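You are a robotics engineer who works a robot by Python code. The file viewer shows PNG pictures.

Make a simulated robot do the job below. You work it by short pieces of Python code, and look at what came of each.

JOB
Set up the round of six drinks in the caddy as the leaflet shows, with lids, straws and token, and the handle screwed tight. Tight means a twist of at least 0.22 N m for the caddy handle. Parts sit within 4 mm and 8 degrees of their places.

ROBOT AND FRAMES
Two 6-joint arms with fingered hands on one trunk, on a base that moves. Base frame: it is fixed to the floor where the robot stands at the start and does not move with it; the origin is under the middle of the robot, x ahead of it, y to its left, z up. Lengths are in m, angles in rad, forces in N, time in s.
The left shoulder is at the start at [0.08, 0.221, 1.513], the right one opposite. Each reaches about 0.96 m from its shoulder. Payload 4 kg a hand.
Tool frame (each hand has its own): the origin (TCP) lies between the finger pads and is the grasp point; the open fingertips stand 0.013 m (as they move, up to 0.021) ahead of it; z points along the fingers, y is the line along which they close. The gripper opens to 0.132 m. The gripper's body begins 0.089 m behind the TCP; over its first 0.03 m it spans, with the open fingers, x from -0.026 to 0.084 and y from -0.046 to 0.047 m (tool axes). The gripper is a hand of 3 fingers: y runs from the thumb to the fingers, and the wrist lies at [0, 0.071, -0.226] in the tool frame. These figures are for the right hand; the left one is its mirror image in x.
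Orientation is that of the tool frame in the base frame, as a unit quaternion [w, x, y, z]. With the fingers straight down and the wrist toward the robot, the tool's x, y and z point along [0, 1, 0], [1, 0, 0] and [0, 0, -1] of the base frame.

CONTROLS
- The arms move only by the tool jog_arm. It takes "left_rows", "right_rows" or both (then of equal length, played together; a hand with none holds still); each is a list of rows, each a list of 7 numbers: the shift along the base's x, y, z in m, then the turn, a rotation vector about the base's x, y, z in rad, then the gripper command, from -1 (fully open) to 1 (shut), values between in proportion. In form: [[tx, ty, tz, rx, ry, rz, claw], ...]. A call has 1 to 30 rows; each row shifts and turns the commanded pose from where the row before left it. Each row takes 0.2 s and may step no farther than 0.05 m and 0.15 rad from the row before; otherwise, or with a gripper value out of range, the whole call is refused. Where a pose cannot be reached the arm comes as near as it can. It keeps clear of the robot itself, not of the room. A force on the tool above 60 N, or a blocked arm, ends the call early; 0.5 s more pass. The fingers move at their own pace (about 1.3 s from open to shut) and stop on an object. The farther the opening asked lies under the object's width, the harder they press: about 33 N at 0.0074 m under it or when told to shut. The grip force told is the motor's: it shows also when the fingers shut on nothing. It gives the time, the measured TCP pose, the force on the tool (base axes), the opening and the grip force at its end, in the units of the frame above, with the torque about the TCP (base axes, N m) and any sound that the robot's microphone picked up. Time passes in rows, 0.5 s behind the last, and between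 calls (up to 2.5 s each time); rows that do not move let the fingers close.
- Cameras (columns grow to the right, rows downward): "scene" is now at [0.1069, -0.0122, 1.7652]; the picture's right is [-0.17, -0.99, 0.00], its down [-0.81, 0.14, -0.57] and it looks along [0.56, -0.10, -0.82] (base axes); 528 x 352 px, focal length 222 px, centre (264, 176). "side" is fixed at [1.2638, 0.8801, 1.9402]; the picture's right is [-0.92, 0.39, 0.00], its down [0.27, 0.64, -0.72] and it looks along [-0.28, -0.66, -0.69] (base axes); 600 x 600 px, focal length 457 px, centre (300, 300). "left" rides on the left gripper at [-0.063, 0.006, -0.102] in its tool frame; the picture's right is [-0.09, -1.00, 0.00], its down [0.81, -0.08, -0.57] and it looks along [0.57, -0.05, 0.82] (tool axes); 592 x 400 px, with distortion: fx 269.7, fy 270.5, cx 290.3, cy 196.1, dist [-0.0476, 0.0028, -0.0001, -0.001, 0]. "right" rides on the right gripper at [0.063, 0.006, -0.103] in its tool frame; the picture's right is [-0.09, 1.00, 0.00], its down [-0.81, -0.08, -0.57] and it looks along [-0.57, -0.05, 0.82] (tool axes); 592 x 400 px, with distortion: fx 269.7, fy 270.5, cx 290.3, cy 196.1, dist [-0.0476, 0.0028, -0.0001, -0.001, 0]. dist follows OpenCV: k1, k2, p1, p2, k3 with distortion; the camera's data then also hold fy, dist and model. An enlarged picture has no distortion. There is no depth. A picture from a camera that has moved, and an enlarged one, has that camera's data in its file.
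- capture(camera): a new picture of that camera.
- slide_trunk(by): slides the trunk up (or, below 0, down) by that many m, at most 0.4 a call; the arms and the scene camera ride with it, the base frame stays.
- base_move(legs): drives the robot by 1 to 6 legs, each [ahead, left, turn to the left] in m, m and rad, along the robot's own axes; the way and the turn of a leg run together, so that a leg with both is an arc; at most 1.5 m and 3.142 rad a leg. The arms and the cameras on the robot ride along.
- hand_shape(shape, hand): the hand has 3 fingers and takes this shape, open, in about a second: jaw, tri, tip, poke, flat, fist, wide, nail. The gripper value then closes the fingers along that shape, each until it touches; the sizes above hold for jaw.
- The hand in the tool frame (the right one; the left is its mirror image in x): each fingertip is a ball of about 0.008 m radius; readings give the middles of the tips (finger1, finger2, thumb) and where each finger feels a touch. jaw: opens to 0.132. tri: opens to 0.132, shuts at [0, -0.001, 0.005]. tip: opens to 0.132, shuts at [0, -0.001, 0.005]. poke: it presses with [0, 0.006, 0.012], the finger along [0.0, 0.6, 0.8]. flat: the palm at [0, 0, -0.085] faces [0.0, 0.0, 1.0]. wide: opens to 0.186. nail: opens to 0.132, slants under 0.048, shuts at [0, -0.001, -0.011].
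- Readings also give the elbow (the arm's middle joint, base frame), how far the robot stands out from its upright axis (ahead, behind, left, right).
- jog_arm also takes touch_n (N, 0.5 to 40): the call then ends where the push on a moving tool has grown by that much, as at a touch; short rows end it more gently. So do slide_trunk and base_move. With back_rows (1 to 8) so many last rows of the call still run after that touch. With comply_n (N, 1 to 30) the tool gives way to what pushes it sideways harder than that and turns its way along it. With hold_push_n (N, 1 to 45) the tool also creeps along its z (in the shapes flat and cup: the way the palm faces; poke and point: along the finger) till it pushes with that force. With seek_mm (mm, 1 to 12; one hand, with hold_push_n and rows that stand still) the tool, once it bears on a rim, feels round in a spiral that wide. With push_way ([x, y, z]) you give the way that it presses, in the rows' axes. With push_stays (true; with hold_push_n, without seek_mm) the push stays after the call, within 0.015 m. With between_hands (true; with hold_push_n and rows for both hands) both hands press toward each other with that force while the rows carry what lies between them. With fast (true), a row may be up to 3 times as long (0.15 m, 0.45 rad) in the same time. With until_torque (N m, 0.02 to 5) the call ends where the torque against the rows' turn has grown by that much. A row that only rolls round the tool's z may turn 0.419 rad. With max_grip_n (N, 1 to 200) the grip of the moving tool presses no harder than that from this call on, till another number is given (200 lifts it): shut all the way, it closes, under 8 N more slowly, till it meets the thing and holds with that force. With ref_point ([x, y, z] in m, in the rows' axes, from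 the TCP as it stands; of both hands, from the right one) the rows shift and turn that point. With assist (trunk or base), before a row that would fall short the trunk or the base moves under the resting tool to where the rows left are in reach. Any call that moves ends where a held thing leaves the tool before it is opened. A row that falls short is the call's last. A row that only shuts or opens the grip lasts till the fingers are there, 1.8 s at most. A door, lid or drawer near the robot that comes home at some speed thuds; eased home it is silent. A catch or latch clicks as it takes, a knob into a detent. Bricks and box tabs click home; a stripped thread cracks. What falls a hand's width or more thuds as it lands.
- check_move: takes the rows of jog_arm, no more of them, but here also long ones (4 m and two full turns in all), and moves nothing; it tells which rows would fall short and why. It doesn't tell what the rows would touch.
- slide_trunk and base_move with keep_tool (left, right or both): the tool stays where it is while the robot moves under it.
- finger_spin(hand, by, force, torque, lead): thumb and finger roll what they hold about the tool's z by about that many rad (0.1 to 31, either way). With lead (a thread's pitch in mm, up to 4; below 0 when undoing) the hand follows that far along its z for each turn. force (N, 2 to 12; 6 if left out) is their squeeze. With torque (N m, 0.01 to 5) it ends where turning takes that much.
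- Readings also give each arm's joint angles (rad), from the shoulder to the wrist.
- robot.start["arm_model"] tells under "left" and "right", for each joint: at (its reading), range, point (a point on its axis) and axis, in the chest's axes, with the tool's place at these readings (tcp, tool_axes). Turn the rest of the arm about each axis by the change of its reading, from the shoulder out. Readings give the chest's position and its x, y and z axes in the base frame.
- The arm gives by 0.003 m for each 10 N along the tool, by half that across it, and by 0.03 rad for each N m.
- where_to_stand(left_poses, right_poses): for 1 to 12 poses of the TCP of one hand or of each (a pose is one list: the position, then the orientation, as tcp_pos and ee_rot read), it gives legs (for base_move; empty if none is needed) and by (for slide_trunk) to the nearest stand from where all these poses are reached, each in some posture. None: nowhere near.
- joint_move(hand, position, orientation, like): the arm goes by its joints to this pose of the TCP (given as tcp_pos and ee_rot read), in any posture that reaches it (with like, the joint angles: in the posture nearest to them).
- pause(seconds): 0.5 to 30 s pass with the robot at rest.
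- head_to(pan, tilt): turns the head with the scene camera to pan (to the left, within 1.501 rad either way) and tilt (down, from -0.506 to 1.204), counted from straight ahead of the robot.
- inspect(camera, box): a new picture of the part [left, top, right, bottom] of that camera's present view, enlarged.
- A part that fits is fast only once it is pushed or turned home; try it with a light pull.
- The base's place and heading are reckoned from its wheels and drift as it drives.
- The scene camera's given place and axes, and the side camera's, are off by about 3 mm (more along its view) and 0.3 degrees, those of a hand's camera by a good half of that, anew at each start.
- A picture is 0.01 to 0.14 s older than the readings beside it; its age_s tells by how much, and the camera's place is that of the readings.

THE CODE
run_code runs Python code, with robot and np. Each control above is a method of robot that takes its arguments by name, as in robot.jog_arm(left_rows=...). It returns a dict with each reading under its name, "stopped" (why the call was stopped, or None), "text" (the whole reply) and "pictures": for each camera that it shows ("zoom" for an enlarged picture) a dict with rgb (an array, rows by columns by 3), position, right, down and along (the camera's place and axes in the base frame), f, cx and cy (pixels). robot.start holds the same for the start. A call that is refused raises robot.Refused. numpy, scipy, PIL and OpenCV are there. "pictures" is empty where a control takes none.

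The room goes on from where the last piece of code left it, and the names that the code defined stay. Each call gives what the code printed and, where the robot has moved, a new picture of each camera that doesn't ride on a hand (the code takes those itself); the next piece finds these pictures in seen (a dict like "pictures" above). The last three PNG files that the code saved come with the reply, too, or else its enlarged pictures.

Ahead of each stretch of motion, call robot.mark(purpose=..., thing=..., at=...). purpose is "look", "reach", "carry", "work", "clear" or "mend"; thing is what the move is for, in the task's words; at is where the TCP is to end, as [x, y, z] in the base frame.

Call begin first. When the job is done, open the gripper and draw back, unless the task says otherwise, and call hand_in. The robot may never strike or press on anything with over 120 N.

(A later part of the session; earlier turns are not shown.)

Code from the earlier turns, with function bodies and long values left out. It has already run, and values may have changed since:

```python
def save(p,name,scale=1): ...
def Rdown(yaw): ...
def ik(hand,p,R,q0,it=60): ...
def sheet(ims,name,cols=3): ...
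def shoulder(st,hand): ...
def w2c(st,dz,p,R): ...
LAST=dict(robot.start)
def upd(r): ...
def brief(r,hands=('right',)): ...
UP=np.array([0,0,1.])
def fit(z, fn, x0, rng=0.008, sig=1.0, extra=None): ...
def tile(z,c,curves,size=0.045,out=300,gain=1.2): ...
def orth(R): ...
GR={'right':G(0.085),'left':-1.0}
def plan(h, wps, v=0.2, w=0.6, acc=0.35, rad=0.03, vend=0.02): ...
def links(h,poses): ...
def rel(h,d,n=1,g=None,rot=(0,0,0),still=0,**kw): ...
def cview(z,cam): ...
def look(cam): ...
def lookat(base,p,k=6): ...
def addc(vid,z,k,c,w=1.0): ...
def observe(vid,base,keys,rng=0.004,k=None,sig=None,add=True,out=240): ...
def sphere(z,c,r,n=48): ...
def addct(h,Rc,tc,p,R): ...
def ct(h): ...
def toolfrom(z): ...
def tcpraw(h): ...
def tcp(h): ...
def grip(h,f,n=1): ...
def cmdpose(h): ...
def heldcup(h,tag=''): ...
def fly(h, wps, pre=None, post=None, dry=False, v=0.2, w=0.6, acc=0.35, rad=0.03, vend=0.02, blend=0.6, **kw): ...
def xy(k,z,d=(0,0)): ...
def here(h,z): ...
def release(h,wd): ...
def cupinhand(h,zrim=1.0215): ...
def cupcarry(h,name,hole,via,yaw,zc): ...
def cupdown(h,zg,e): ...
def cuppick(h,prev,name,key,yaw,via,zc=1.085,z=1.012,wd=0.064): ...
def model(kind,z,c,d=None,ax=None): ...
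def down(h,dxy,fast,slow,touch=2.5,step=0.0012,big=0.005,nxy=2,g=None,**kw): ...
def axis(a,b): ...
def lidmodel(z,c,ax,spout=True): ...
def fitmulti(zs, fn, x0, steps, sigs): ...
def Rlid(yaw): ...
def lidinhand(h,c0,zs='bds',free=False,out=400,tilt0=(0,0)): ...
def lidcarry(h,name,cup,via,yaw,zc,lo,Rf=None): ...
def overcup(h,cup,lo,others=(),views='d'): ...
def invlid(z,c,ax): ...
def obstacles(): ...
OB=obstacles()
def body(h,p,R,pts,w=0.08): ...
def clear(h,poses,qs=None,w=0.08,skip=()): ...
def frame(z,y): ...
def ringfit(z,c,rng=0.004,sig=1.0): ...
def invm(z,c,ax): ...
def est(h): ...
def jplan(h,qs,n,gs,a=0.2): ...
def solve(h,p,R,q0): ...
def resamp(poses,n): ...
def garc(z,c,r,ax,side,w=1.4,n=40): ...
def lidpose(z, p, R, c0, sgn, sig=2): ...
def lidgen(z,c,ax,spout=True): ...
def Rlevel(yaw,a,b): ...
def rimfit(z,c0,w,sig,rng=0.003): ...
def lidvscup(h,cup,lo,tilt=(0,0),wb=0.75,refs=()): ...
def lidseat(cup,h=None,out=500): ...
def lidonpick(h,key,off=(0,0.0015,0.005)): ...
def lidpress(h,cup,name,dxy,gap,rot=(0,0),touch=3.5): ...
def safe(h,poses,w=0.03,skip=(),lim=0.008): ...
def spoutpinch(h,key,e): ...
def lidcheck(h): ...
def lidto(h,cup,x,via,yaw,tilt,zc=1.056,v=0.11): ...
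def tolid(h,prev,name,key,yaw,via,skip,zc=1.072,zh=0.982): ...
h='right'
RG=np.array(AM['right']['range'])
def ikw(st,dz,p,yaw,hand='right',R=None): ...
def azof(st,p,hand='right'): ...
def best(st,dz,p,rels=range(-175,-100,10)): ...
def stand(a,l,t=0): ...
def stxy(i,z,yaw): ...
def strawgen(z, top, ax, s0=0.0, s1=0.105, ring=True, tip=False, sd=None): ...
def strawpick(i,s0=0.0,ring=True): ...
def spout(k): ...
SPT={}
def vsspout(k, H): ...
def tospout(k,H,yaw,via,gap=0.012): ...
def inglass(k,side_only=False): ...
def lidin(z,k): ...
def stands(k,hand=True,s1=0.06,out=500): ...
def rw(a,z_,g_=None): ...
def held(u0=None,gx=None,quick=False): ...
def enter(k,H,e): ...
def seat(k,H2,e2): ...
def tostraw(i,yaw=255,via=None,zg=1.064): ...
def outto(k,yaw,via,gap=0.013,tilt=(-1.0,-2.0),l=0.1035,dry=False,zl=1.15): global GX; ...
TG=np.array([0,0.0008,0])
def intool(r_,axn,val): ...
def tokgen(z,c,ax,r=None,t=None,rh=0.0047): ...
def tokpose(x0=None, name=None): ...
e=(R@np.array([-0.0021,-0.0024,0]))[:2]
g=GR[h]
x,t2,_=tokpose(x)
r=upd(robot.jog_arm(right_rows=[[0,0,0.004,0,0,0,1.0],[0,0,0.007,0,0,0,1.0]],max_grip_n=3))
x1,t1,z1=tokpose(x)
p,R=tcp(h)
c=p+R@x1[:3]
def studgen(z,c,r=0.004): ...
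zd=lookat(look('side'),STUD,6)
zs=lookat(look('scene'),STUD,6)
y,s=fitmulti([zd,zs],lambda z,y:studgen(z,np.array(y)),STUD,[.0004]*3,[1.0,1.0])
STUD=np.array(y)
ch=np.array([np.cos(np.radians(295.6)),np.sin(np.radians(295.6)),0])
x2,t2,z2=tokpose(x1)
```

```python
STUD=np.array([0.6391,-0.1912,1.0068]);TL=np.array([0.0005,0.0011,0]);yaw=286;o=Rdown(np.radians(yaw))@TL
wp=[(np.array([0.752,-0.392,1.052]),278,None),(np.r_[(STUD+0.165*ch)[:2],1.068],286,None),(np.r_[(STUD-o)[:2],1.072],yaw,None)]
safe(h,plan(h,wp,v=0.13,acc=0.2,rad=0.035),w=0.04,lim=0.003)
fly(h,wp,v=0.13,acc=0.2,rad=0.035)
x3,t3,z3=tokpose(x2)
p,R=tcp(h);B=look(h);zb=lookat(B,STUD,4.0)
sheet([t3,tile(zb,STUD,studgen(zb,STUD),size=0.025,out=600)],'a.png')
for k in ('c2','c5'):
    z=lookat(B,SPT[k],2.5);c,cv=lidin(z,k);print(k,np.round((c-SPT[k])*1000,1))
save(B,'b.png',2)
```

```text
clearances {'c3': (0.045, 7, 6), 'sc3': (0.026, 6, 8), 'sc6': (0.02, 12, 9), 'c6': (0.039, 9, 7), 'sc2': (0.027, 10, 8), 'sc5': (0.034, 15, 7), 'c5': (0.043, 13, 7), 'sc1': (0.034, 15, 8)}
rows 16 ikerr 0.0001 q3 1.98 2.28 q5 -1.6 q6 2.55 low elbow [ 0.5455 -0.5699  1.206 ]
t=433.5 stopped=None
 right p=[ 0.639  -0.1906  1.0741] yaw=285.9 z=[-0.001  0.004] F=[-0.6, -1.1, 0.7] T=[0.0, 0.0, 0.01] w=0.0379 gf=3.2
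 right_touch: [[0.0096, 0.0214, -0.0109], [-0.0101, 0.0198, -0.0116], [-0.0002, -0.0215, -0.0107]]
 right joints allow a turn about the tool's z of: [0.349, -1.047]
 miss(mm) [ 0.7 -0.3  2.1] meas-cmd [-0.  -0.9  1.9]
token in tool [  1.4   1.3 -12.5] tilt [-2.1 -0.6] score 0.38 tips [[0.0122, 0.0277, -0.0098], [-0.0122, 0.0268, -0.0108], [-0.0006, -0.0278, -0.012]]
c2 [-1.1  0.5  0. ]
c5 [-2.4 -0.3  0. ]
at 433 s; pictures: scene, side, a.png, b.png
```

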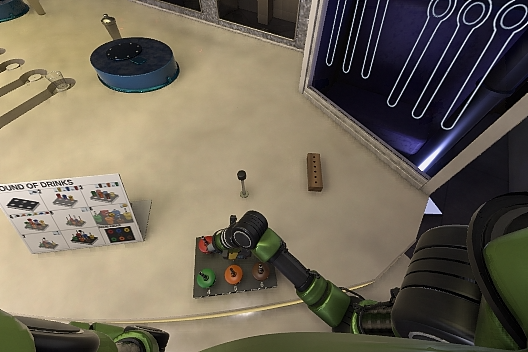

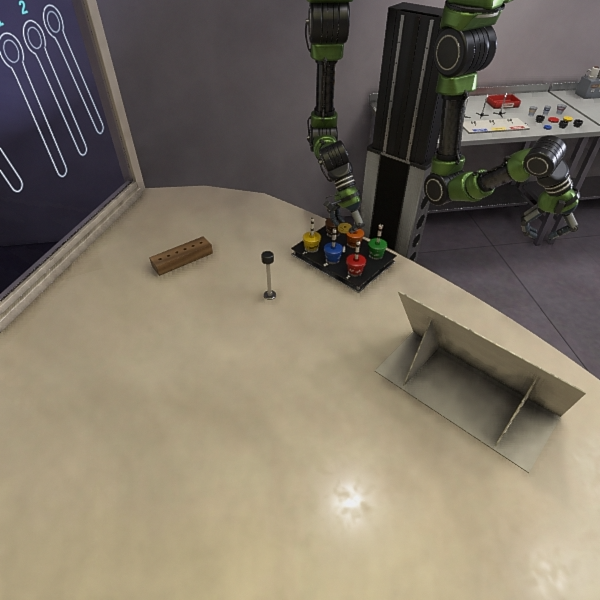

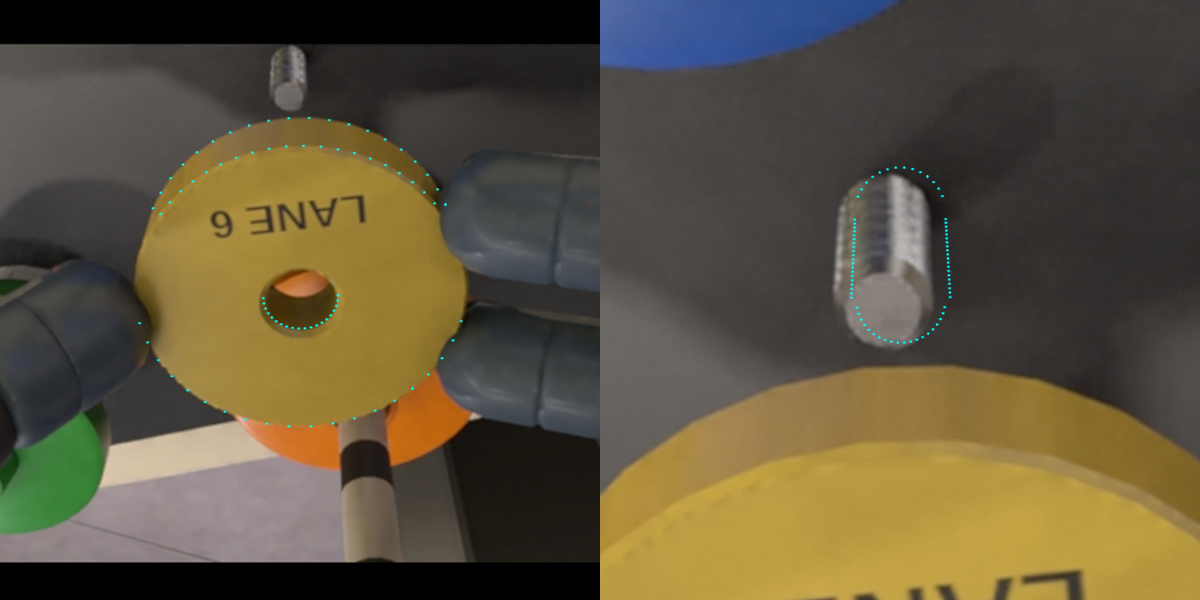

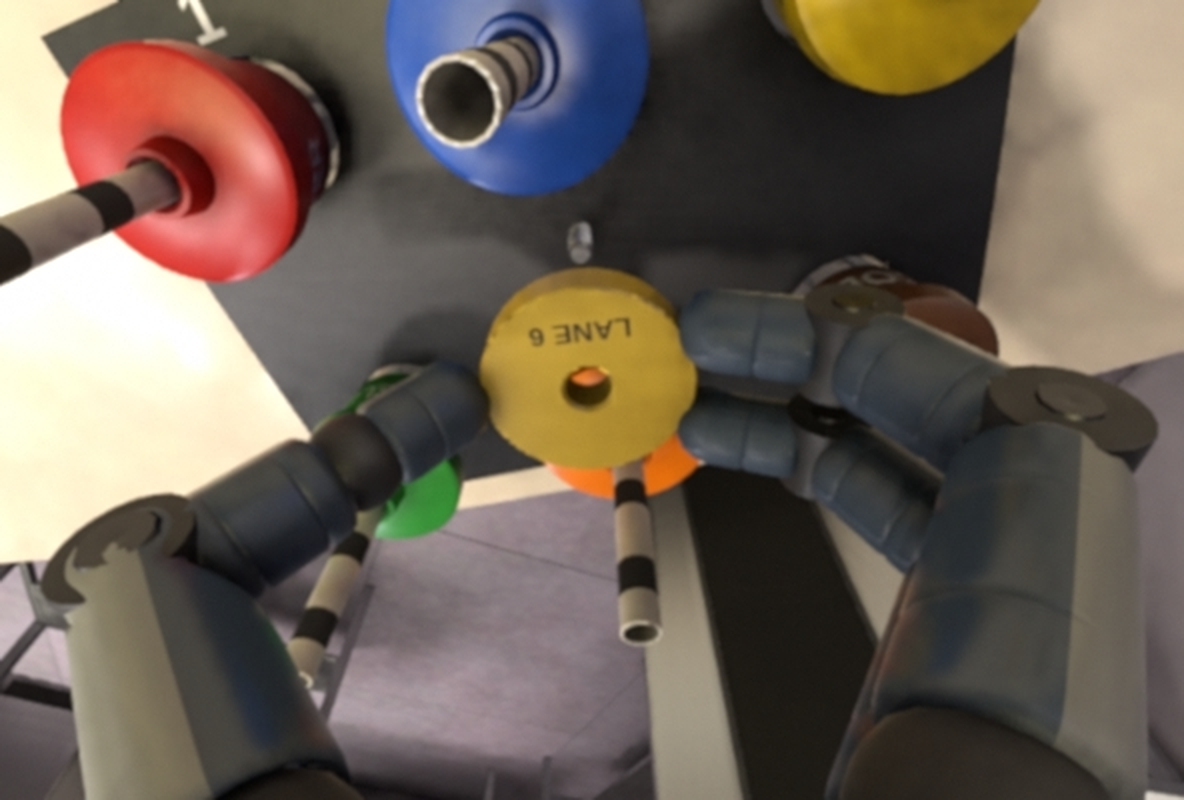

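```python
y,s=fit(zb,lambda y:studgen(zb,np.r_[y,STUD[2]]),STUD[:2],0.003,1.5);sh=np.r_[y,STUD[2]];print('stud by hand cam',np.round((sh-STUD)*1000,1),round(s,2))
def tokside(x):
    p,R=tcp(h);c=p+R@x[:3];ax=-R@axis(x[3],x[4]);zd=lookat(look('side'),(c+STUD)/2,6)
    v=(zd['position']-c)*[1,1,0];v/=np.linalg.norm(v);t=np.array([-v[1],v[0],0])
    fn=lambda w:tokgen(zd,c+t*w[0]+UP*w[1],ax,rh=0.005);w,s=fit(zd,fn,[0,0],0.003,1.0)
    f2=lambda w:studgen(zd,STUD+t*w[0]+UP*w[1]);w2,s2=fit(zd,f2,[0,0],0.002,1.0)
    print('side: token',np.round(w*1000,1),round(s,2),'stud',np.round(w2*1000,1),round(s2,2),'token-stud across %.1f'%((c-STUD)@t*1000+(w[0]-w2[0])*1000),'apparent height of top over stud %.1f'%(((c-STUD)[2]+w[1]-w2[1]-(c-STUD)@v*0.73)*1000),'t',t.round(2))
    return tile(zd,(c+STUD)/2,fn(w)+f2(w2),size=0.06,out=700),(c-STUD)@t+w[0]-w2[0],t
t4,ac,t=tokside(x3)
xr=x3[:3]+(x3[:3]-np.array([0.063,0.006,-0.103]))*((-0.0118-x3[2])/0.091);print('token in tool',np.round(xr*1000,1))
ct=p+R@xr;print('token-stud by hand cam',np.round((ct-sh)*1000,1),'across',round((ct-sh)@t*1000,1))
sheet([tile(zb,sh,studgen(zb,sh),size=0.025,out=700),t4],'a.png')
```

```text
stud by hand cam [-0.7  1.4  0. ] 0.47
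side: token [-0.9 -1.1] 0.43 stud [-0.1 -0. ] 0.56 token-stud across -2.3 apparent height of top over stud 78.3 t [-0.87  0.49  0.  ]
token in tool [  0.9   1.2 -11.8]
token-stud by hand cam [ 1.9 -1.8 79.1] across -2.5
at 433 s; pictures: a.png
```

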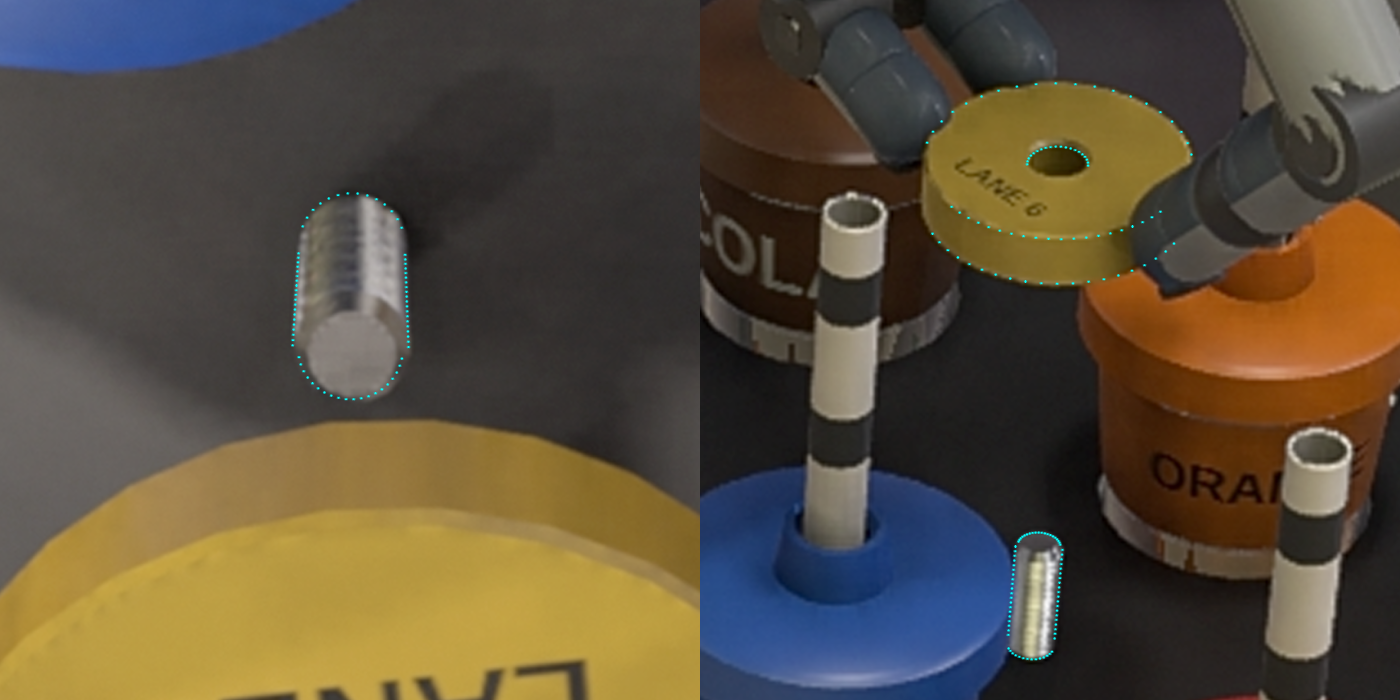

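```python
robot.mark(purpose='carry',thing='token',at=[0.638,-0.190,0.997])
fr=[0.1,0.22,0.26,0.22,0.13,0.07];fx=[0.5,0.5,0,0,0,0]
r=upd(robot.jog_arm(right_rows=[[-0.0018*a,0.0017*a,-0.063*f,0,0,0,1.0] for f,a in zip(fr,fx)]));brief(r)
x4,t3,z3=tokpose(x3);t4,ac,t=tokside(x4)
p,R=tcp(h);B=look(h)
z=lookat(B,SPT['c2'],1.3);save(B,'b.png',2)
zd=lookat(look('side'),p+[0,0,0.07],6);save(zd,'c.png',1.6)
sheet([t3,t4],'a.png');print(p+R@xr-STUD, est(h)[0]+R@xr-STUD)
```

```text
Traceback (most recent call last):
  File "code153", line 3, in <module>
    r=upd(robot.jog_arm(right_rows=[[-0.0018*a,0.0017*a,-0.063*f,0,0,0,1.0] for f,a in zip(fr,fx)]));brief(r)
                                                                                                     ~~~~~^^^
  File "code16", line 10, in brief
    p,R=tcp(h)
        ~~~^^^
  File "code26", line 8, in tcp
    _cache[key]=toolfrom(dict(cam=h,raw=(orth(Rc),tc)))
                ~~~~~~~~^^^^^^^^^^^^^^^^^^^^^^^^^^^^^^^
  File "code25", line 9, in toolfrom
    t,Rct=ct(z['cam']);Rc,tc=z['raw'];R=Rc@Rct.T;return tc-R@t,R
          ~~^^^^^^^^^^
TypeError: 'numpy.ndarray' object is not callable
at 435 s; pictures: scene, side
```

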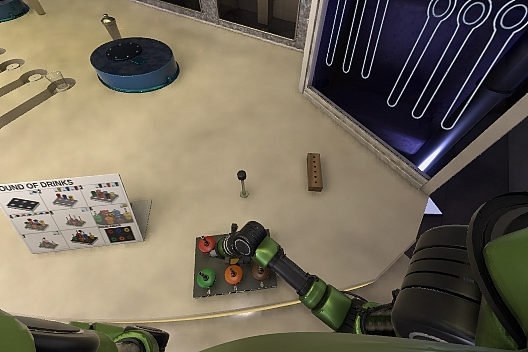

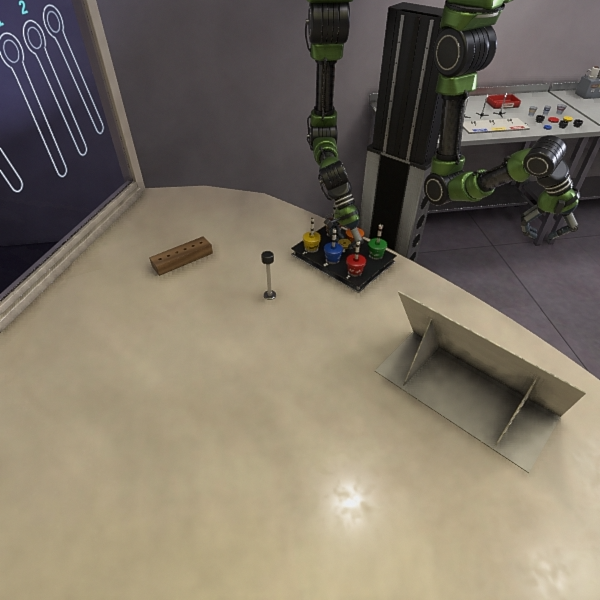

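```python
import linecache
src=''.join(linecache.getlines('code25'));i=src.find('def ct(');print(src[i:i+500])
j=src.find('\ndef ',i+5);exec(src[i:j])
brief(r)
x4,t3,z3=tokpose(x3);t4,ac,t=tokside(x4)
p,R=tcp(h);B=look(h);save(B,'b.png',2)
zd=lookat(look('side'),p+[0,0,0.07],6);save(zd,'c.png',1.6)
sheet([t3,t4],'a.png');print(p+R@xr-STUD, est(h)[0]+R@xr-STUD)
```

```text
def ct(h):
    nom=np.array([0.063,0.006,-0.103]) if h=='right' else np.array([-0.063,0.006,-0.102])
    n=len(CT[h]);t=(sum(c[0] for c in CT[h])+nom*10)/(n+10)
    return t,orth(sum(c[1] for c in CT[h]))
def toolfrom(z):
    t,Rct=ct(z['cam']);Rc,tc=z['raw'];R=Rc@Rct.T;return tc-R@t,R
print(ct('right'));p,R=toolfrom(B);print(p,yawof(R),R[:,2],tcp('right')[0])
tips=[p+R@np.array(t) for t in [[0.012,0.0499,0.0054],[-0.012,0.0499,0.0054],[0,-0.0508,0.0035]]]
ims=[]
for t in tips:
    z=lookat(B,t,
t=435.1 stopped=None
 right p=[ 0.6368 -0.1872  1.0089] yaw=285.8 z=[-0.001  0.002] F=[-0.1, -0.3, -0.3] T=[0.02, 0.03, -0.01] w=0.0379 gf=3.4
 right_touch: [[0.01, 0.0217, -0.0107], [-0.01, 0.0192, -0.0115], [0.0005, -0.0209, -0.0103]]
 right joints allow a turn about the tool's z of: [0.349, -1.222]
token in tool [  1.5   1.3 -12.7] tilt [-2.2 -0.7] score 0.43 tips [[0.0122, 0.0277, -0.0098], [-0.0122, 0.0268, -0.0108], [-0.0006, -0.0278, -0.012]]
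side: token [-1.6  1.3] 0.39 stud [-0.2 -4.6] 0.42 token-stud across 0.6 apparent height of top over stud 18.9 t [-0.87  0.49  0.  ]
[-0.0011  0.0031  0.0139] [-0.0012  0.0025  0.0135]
at 435 s; pictures: scene, side, b.png, c.png, a.png
```

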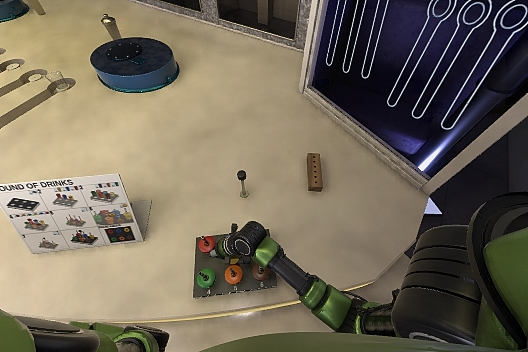

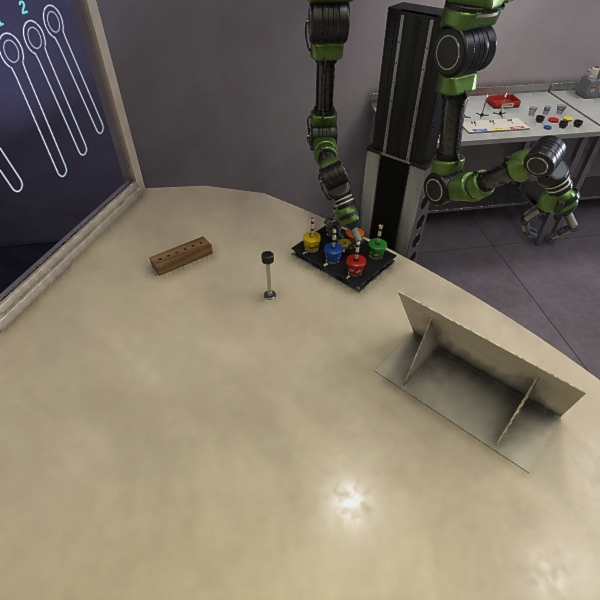

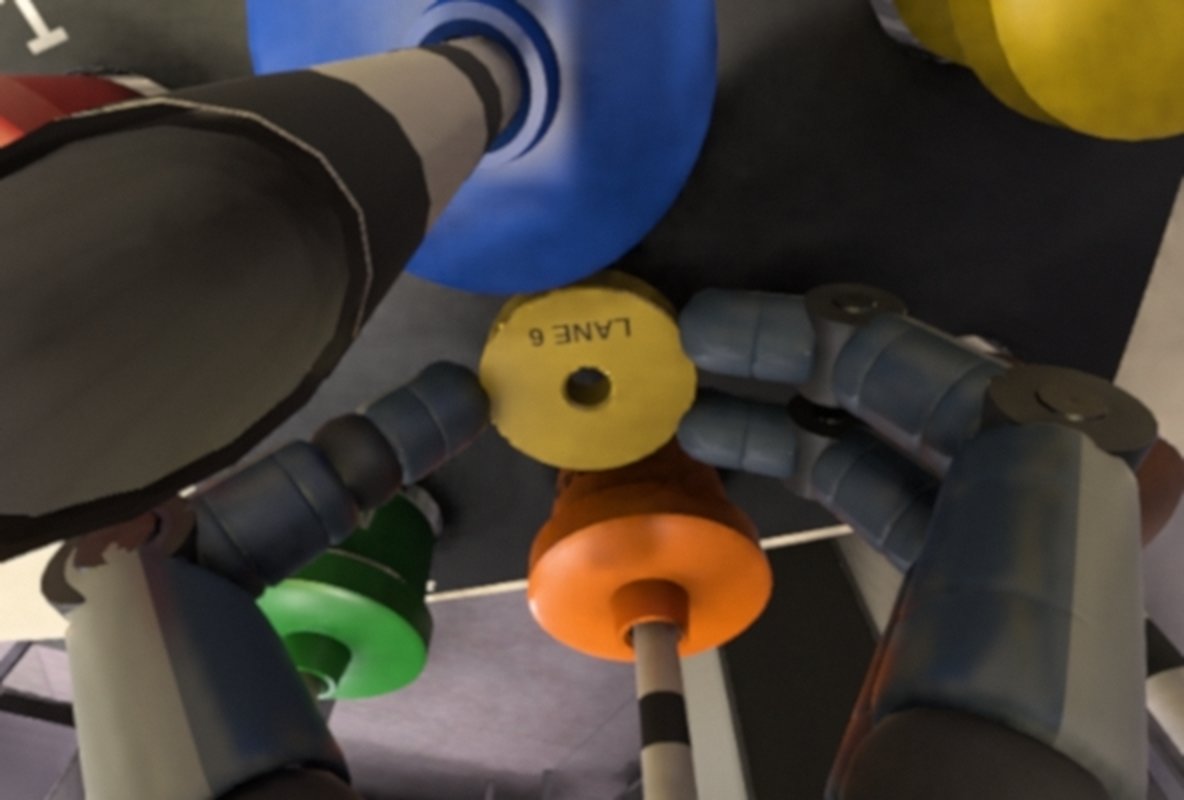

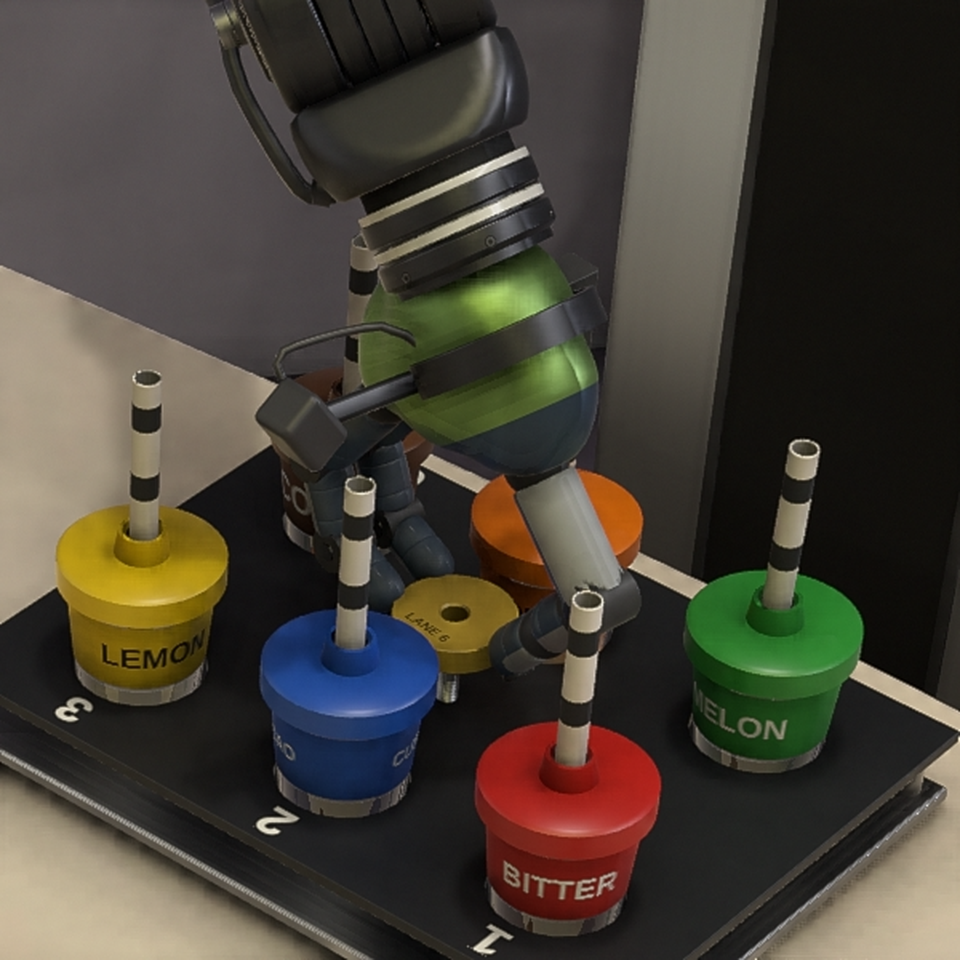

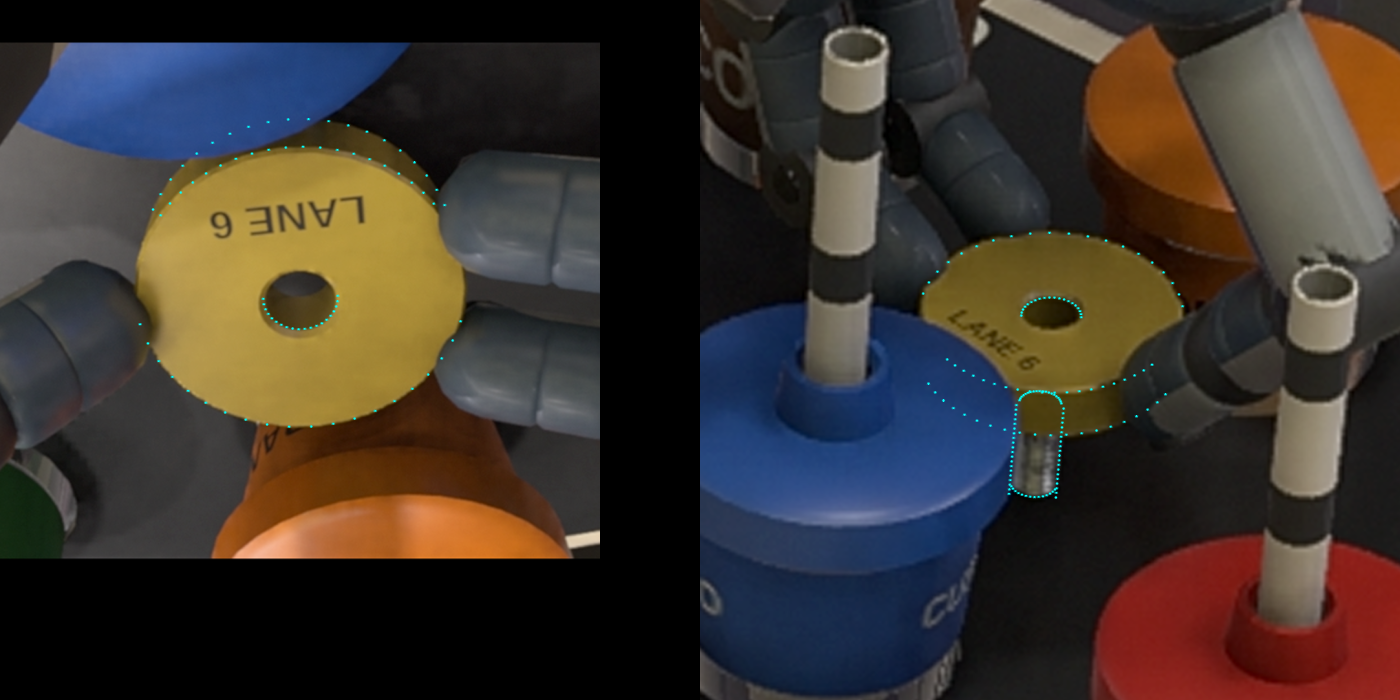

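```python
z0=est(h)[0][2]
r=upd(robot.jog_arm(right_rows=[[0.0003,-0.0009,-0.001,0,0,0,1.0]]+[[0,0,-0.0017,0,0,0,1.0]]*6,touch_n=1.8));brief(r);print('down',z0-est(h)[0][2])
x5,t3,z3=tokpose(x4);t4,ac,t=tokside(x5)
p,R=tcp(h);z=lookat(look(h),p+R@xr,6);save(z,'b.png',1.5)
zd=lookat(look('side'),p+[0,0,0.07],6);save(zd,'c.png',1.6);sheet([t3,t4],'a.png')
```

```text
t=436.9 stopped=None
 right p=[ 0.6367 -0.1895  0.9967] yaw=285.8 z=[-0.001  0.006] F=[0.5, 0.1, 0.0] T=[-0.01, 0.02, -0.01] w=0.0382 gf=3.2
 right_touch: [[0.0096, 0.0201, -0.0115], [-0.0091, 0.0199, -0.0117], [-0.0004, -0.0208, -0.0115]]
 right joints allow a turn about the tool's z of: [0.349, -1.396]
down 0.010993547159729555
token in tool [  1.5   1.3 -12.8] tilt [-1.7 -1.3] score 0.36 tips [[0.0115, 0.0273, -0.0108], [-0.0122, 0.0268, -0.0108], [-0.0006, -0.0278, -0.012]]
side: token [-1.3  1.3] 0.36 stud [ 0.2 -1.4] 0.33 token-stud across -0.6 apparent height of top over stud 5.0 t [-0.87  0.49  0.  ]
at 437 s; pictures: scene, side, b.png, c.png, a.png
```

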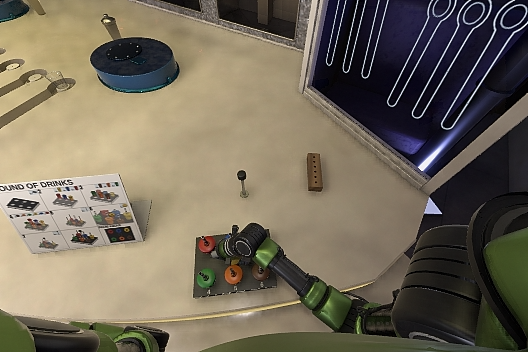

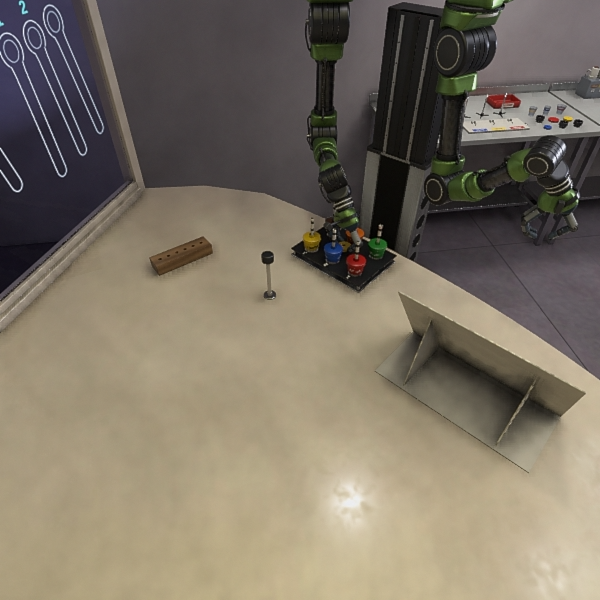

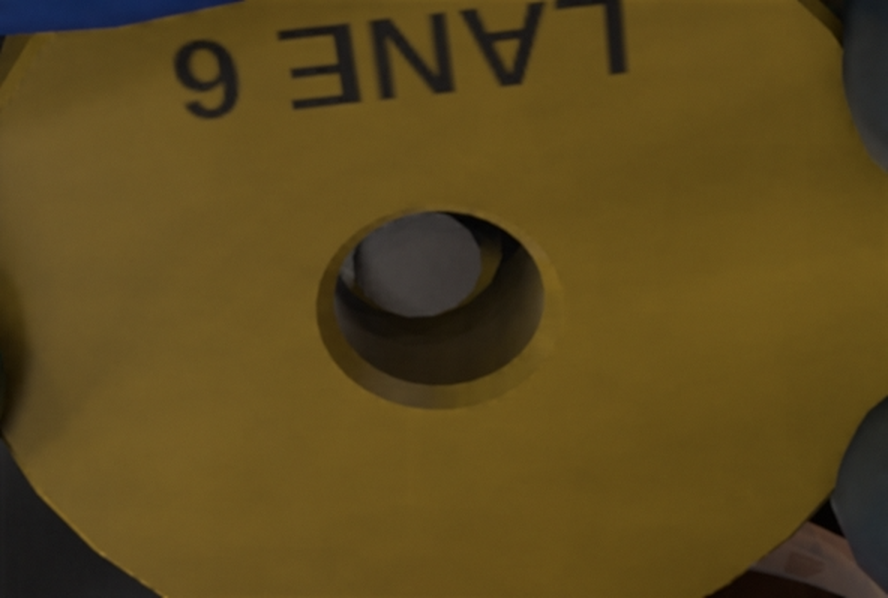

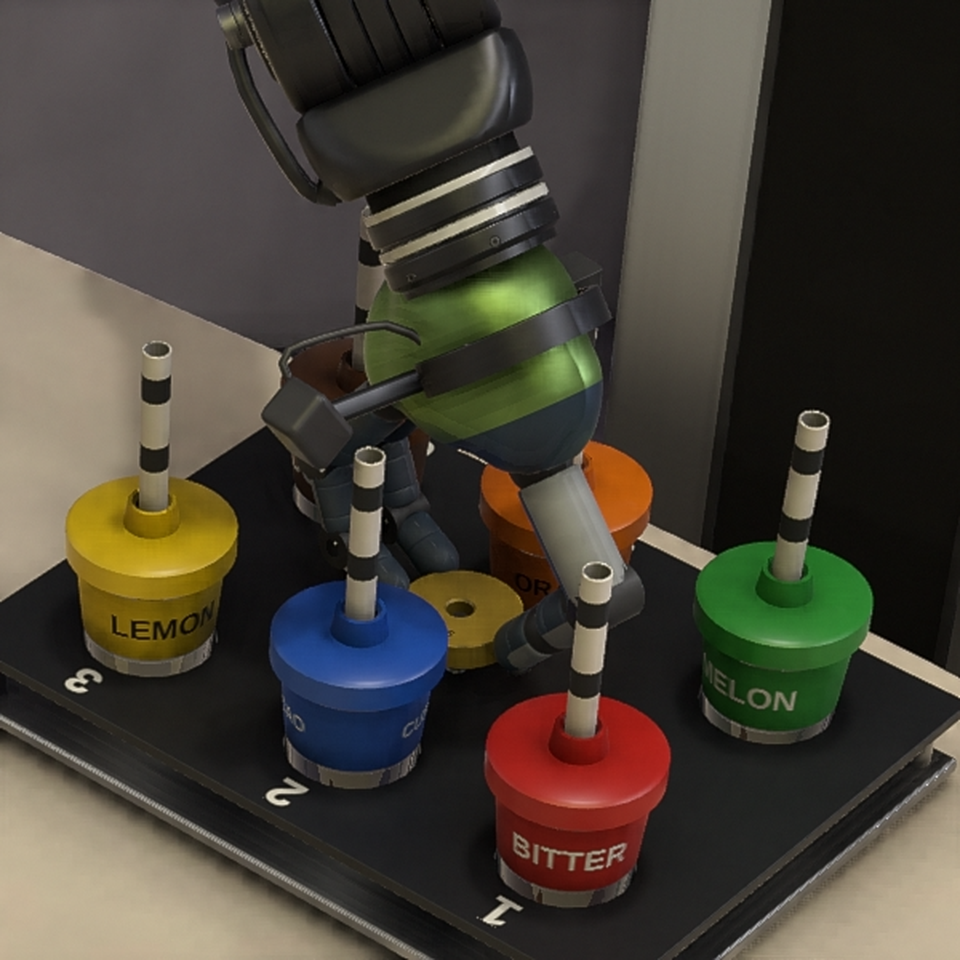

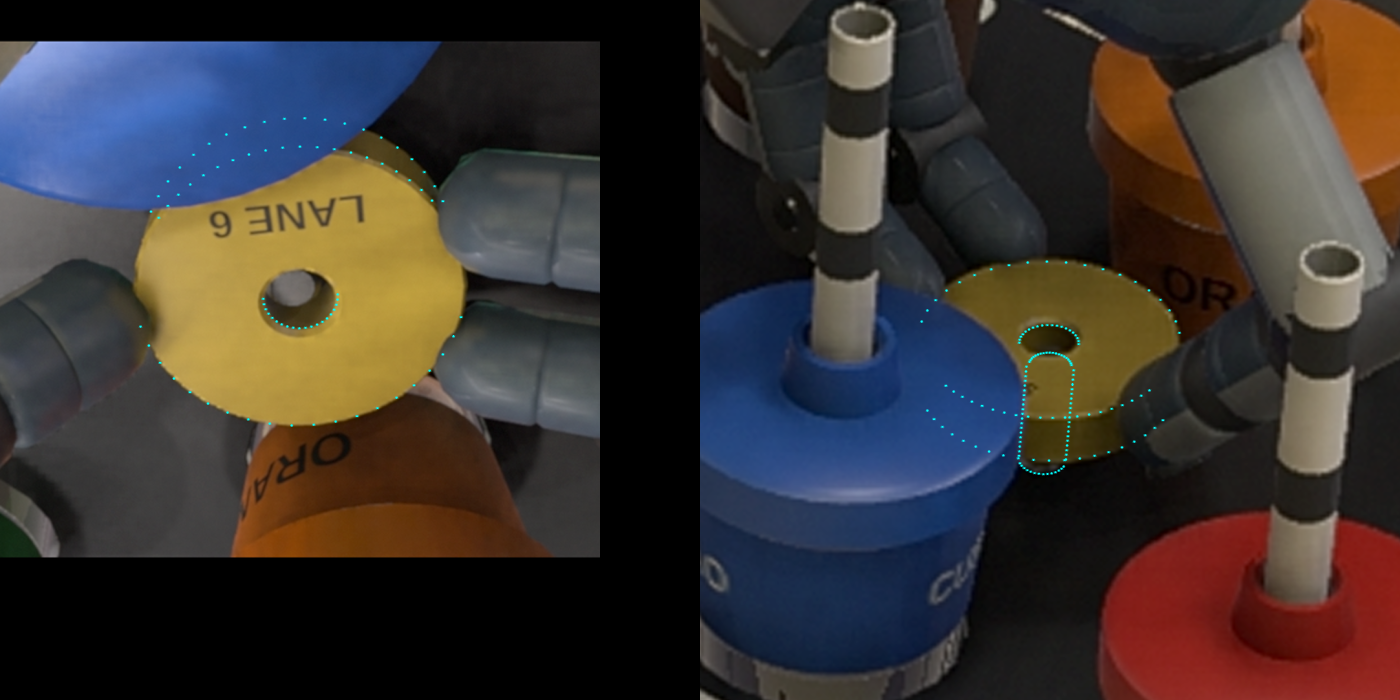

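```python
robot.mark(purpose='clear',thing='token',at=here(h,1.135))
release(h,0.047);g=GR[h]
r=upd(robot.jog_arm(right_rows=[[0,0,dz_,0,0,0,g] for dz_ in (0.008,0.02,0.03,0.035,0.028,0.016)]));brief(r)
zd=lookat(look('side'),STUD,6);zb=lookat(look(h),STUD,4.5);c0=np.r_[STUD[:2],0.9945]
ims=[]
for z_,sg in((zd,1.0),(zb,1.5)):
    y,s=fit(z_,lambda y:tokgen(z_,np.r_[y,0.9945],UP,rh=0.005),STUD[:2],0.003,sg);y2,s2=fit(z_,lambda y:[c_ for c_ in studgen(z_,np.r_[y,STUD[2]])][2:3],STUD[:2],0.003,sg)
    print(z_['cam'],np.round((y-STUD[:2])*1000,1),round(s,2),np.round((y2-STUD[:2])*1000,1));ims.append(tile(z_,c0,tokgen(z_,np.r_[y,0.9945],UP,rh=0.005),size=0.035,out=600))
sheet(ims,'a.png')
HANDLE=np.array([0.930,-0.1145,1.116]);c=HANDLE-[0,0,0.08]
sheet([tile(lookat(look('side'),c,6),c,[],size=0.095,out=800),tile(lookat(look('scene'),c,6),c,[],size=0.095,out=800)],'b.png')
```

```text
t=437.9 stopped=None
 right p=[ 0.6366 -0.1895  0.9967] yaw=285.8 z=[-0.001  0.006] F=[-0.4, 0.0, -0.3] T=[0.0, -0.01, 0.0] w=0.0461 gf=0.1
 left_mean force: [0.03, -0.11, 0.05]
 right_mean force: [-0.02, 0.12, -0.28]
 right joints allow a turn about the tool's z of: [0.349, -1.396]
t=439.6 stopped=None
 right p=[ 0.6372 -0.1896  1.1363] yaw=285.9 z=[-0.002  0.005] F=[0.3, -0.3, -0.3] T=[0.01, 0.01, -0.02] w=0.0464 gf=0.0
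 right joints allow a turn about the tool's z of: [0.349, -0.873]
side [-0.3  1. ] 0.38 [-7.4  2.5]
right [-1.9  1.7] 0.41 [-1.3  1.3]
at 440 s; pictures: scene, side, a.png, b.png
```

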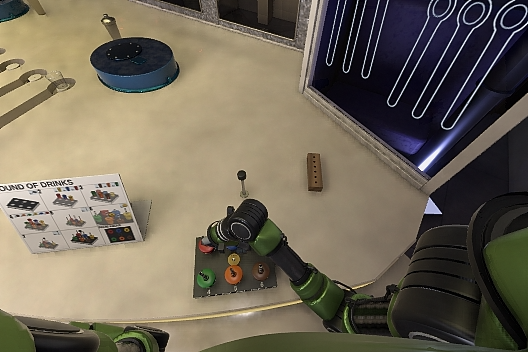

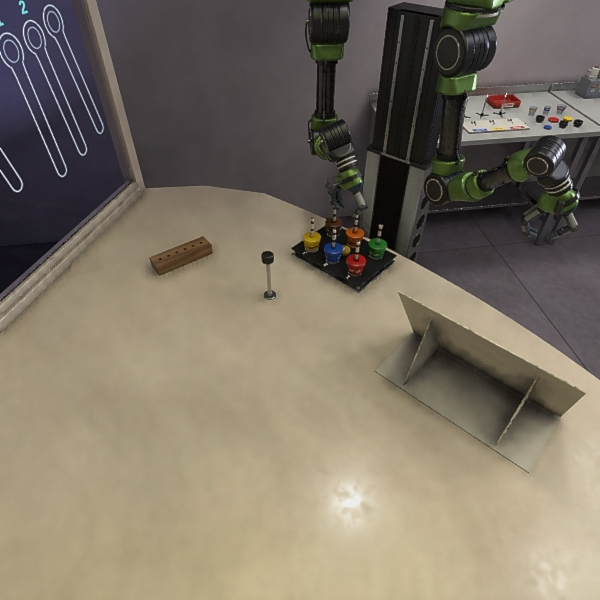

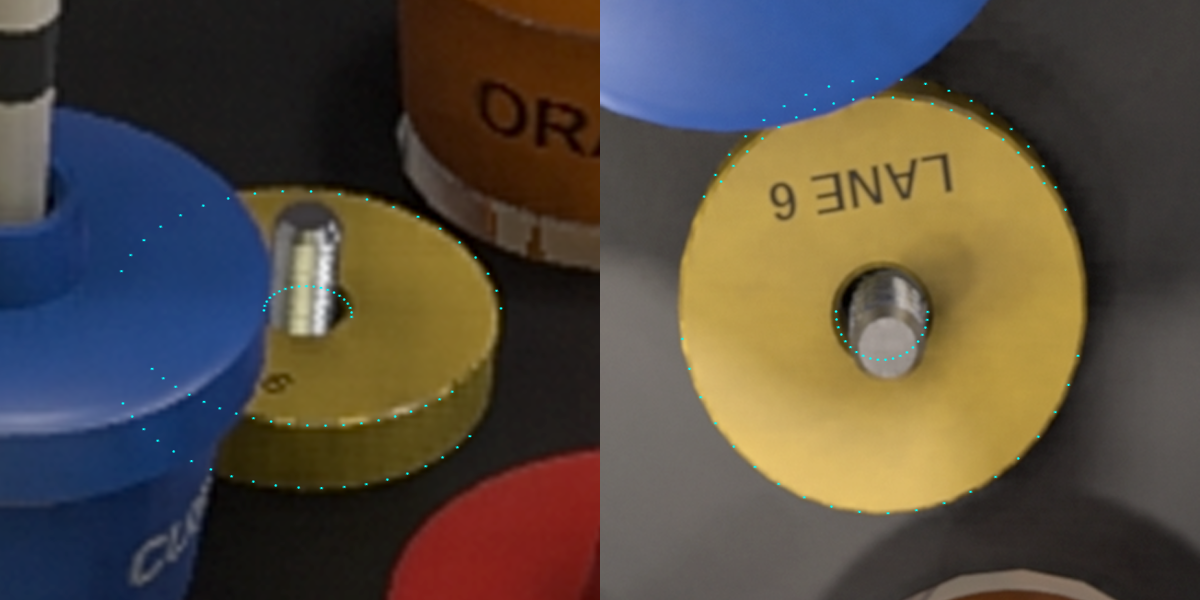

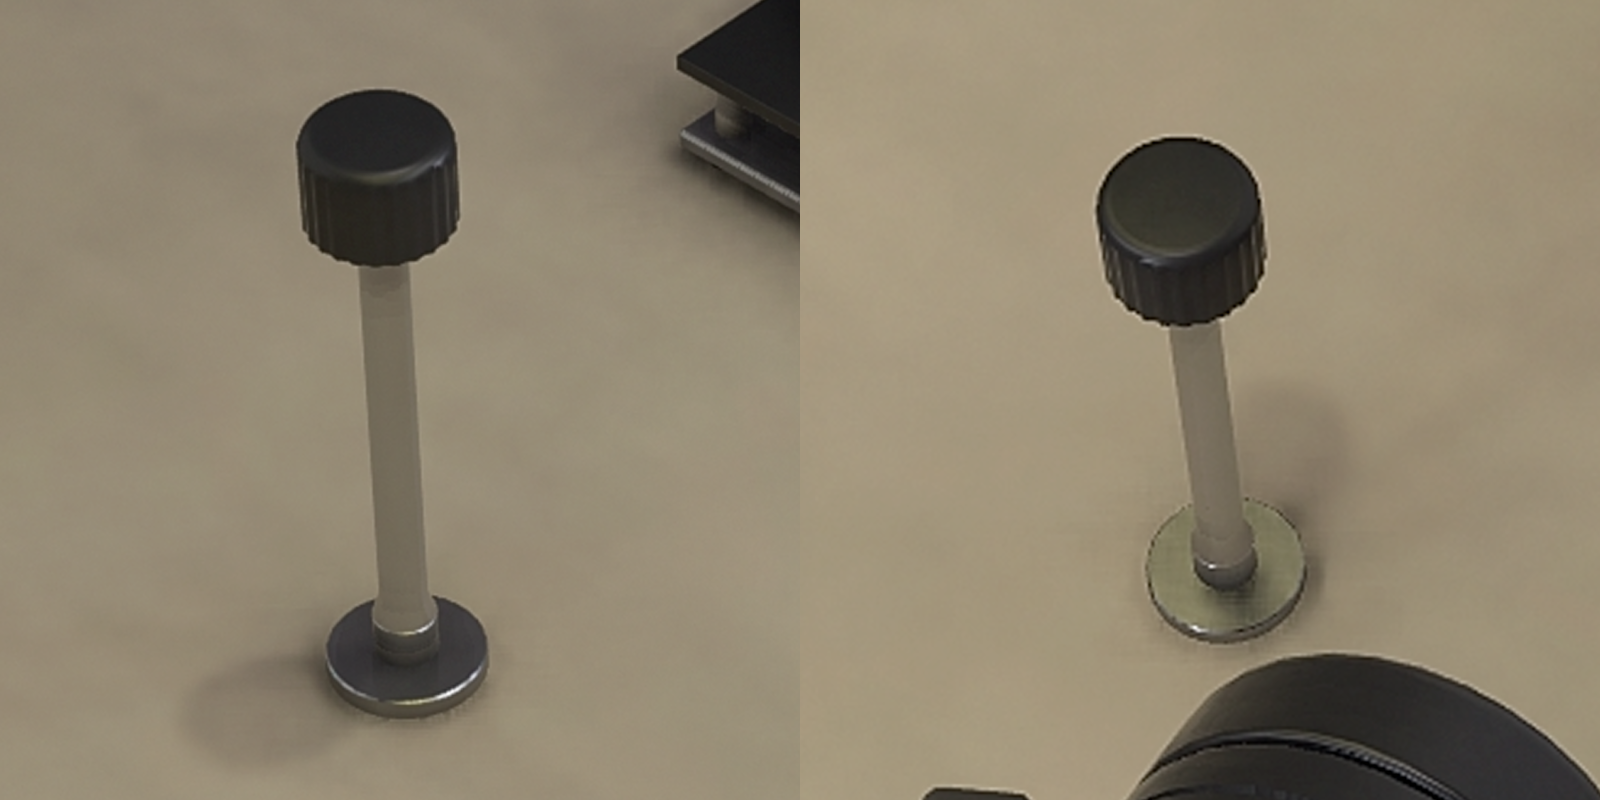

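```python
HD=dict(rk=0.018,hk=0.025,L=0.165,rf=0.02,tf=0.004,rs=0.006)
def sil(z,top,ax,r,s0,s1,n=20):
    v=z['position']-top;e1=v-ax*(v@ax);dist=np.linalg.norm(e1);e1/=dist;e2=np.cross(ax,e1);ca=min(0.99,r/dist);sa=np.sqrt(1-ca*ca)
    return [(top+r*(ca*e1+sg*sa*e2)-np.outer(np.linspace(s0,s1,n),ax),'e') for sg in(1,-1)]
def knobgen(z,top,ax,hd=None):
    d=hd or HD;return [(garc(z,top-ax*0.0012,d['rk']-0.0008,ax,'f',1.3),'e'),(garc(z,top-ax*d['hk'],d['rk'],ax,'n',1.1),'e')]+sil(z,top,ax,d['rk'],0.004,d['hk']-0.001,10)
def flangegen(z,foot,ax,hd=None,w=1.3):
    d=hd or HD;return [(garc(z,foot+ax*d['tf'],d['rf'],ax,'f',1.45),'e'),(garc(z,foot,d['rf'],ax,'n',w),'e')]
c=HANDLE-[0,0,0.08];zd=lookat(look('side'),c,6);zs=lookat(look('scene'),c,6)
y,s=fitmulti([zd,zs],lambda z,y:knobgen(z,np.array(y[:3]),UP,dict(HD,rk=y[3],hk=y[4])),[*HANDLE,0.018,0.025],[.0006]*3+[.0003,.0006],[1.0,1.0]);print('knob',np.round(y,4),s)
y2,s=fitmulti([zd,zs],lambda z,y:flangegen(z,np.array(y[:3]),UP,dict(HD,rf=y[3],tf=y[4])),[*HANDLE[:2],0.951,0.02,0.004],[.0006]*3+[.0003,.0004],[1.0,1.0]);print('flange',np.round(y2,4),s)
HD.update(rk=y[3],hk=y[4],rf=y2[3],tf=y2[4],L=y[2]-y2[2]);HANDLE=np.array(y[:3]);print(HD)
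sheet([tile(z_,c,knobgen(z_,HANDLE,UP)+flangegen(z_,y2[:3],UP),size=0.095,out=800) for z_ in(zd,zs)],'b.png')
dzn=LAST['chest position'][2]-1.5123
def yawrange(st,dz,p_):
    az=azof(st,p_);q,e_,m=ikw(st,dz,p_,az-140);out=[]
    if m<0: return None
    for sg in(-1,1):
        q_=q.copy();yw=az-140
        for k in range(120):
            pc,Rc=w2c(st,dz,p_,Rdown(np.radians(yw+sg*3)));q2,e_=ik('right',pc,Rc,q_,40)
            if e_>5e-4 or min(min(q2[i]-RG[i,0],RG[i,1]-q2[i]) for i in (0,1,3,4,5,6))<0.04: break
            q_=q2;yw+=sg*3
        out.append(yw)
    return round(az),np.round(out),round(out[1]-out[0])
for a in (0,-0.1,-0.15,-0.2,-0.25,-0.3,-0.35):
    st=stand(a,0);print(a,'d=%.2f'%np.linalg.norm((STUD-shoulder(st,'right'))[:2]),yawrange(st,dzn,np.r_[STUD[:2],1.14]),'handle d=%.2f'%np.linalg.norm((HANDLE-shoulder(st,'right'))[:2]))
```

```text
knob [ 0.9319 -0.1145  1.1168  0.0181  0.0243] 0.6225886344909668
flange [ 0.9321 -0.1144  0.952   0.0205  0.0041] 0.3370264172554016
{'rk': np.float64(0.01805543452836074), 'hk': np.float64(0.024262396084708527), 'L': np.float64(0.1647458628605849), 'rf': np.float64(0.020480676166542616), 'tf': np.float64(0.004050985081228834), 'rs': 0.006}
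0 d=0.37 (77, array([-90., -30.]), 60) handle d=0.58
-0.1 d=0.44 (67, array([-100.,  -34.]), 66) handle d=0.67
-0.15 d=0.48 (63, array([-104.,  -35.]), 69) handle d=0.72
-0.2 d=0.52 (60, array([-107.,  -32.]), 75) handle d=0.77
-0.25 d=0.57 (58, array([-112.,  -28.]), 84) handle d=0.81
-0.3 d=0.61 (55, array([-115.,  -19.]), 96) handle d=0.86
-0.35 d=0.65 (53, array([-117.,  -12.]), 105) handle d=0.91
at 440 s; pictures: b.png
```

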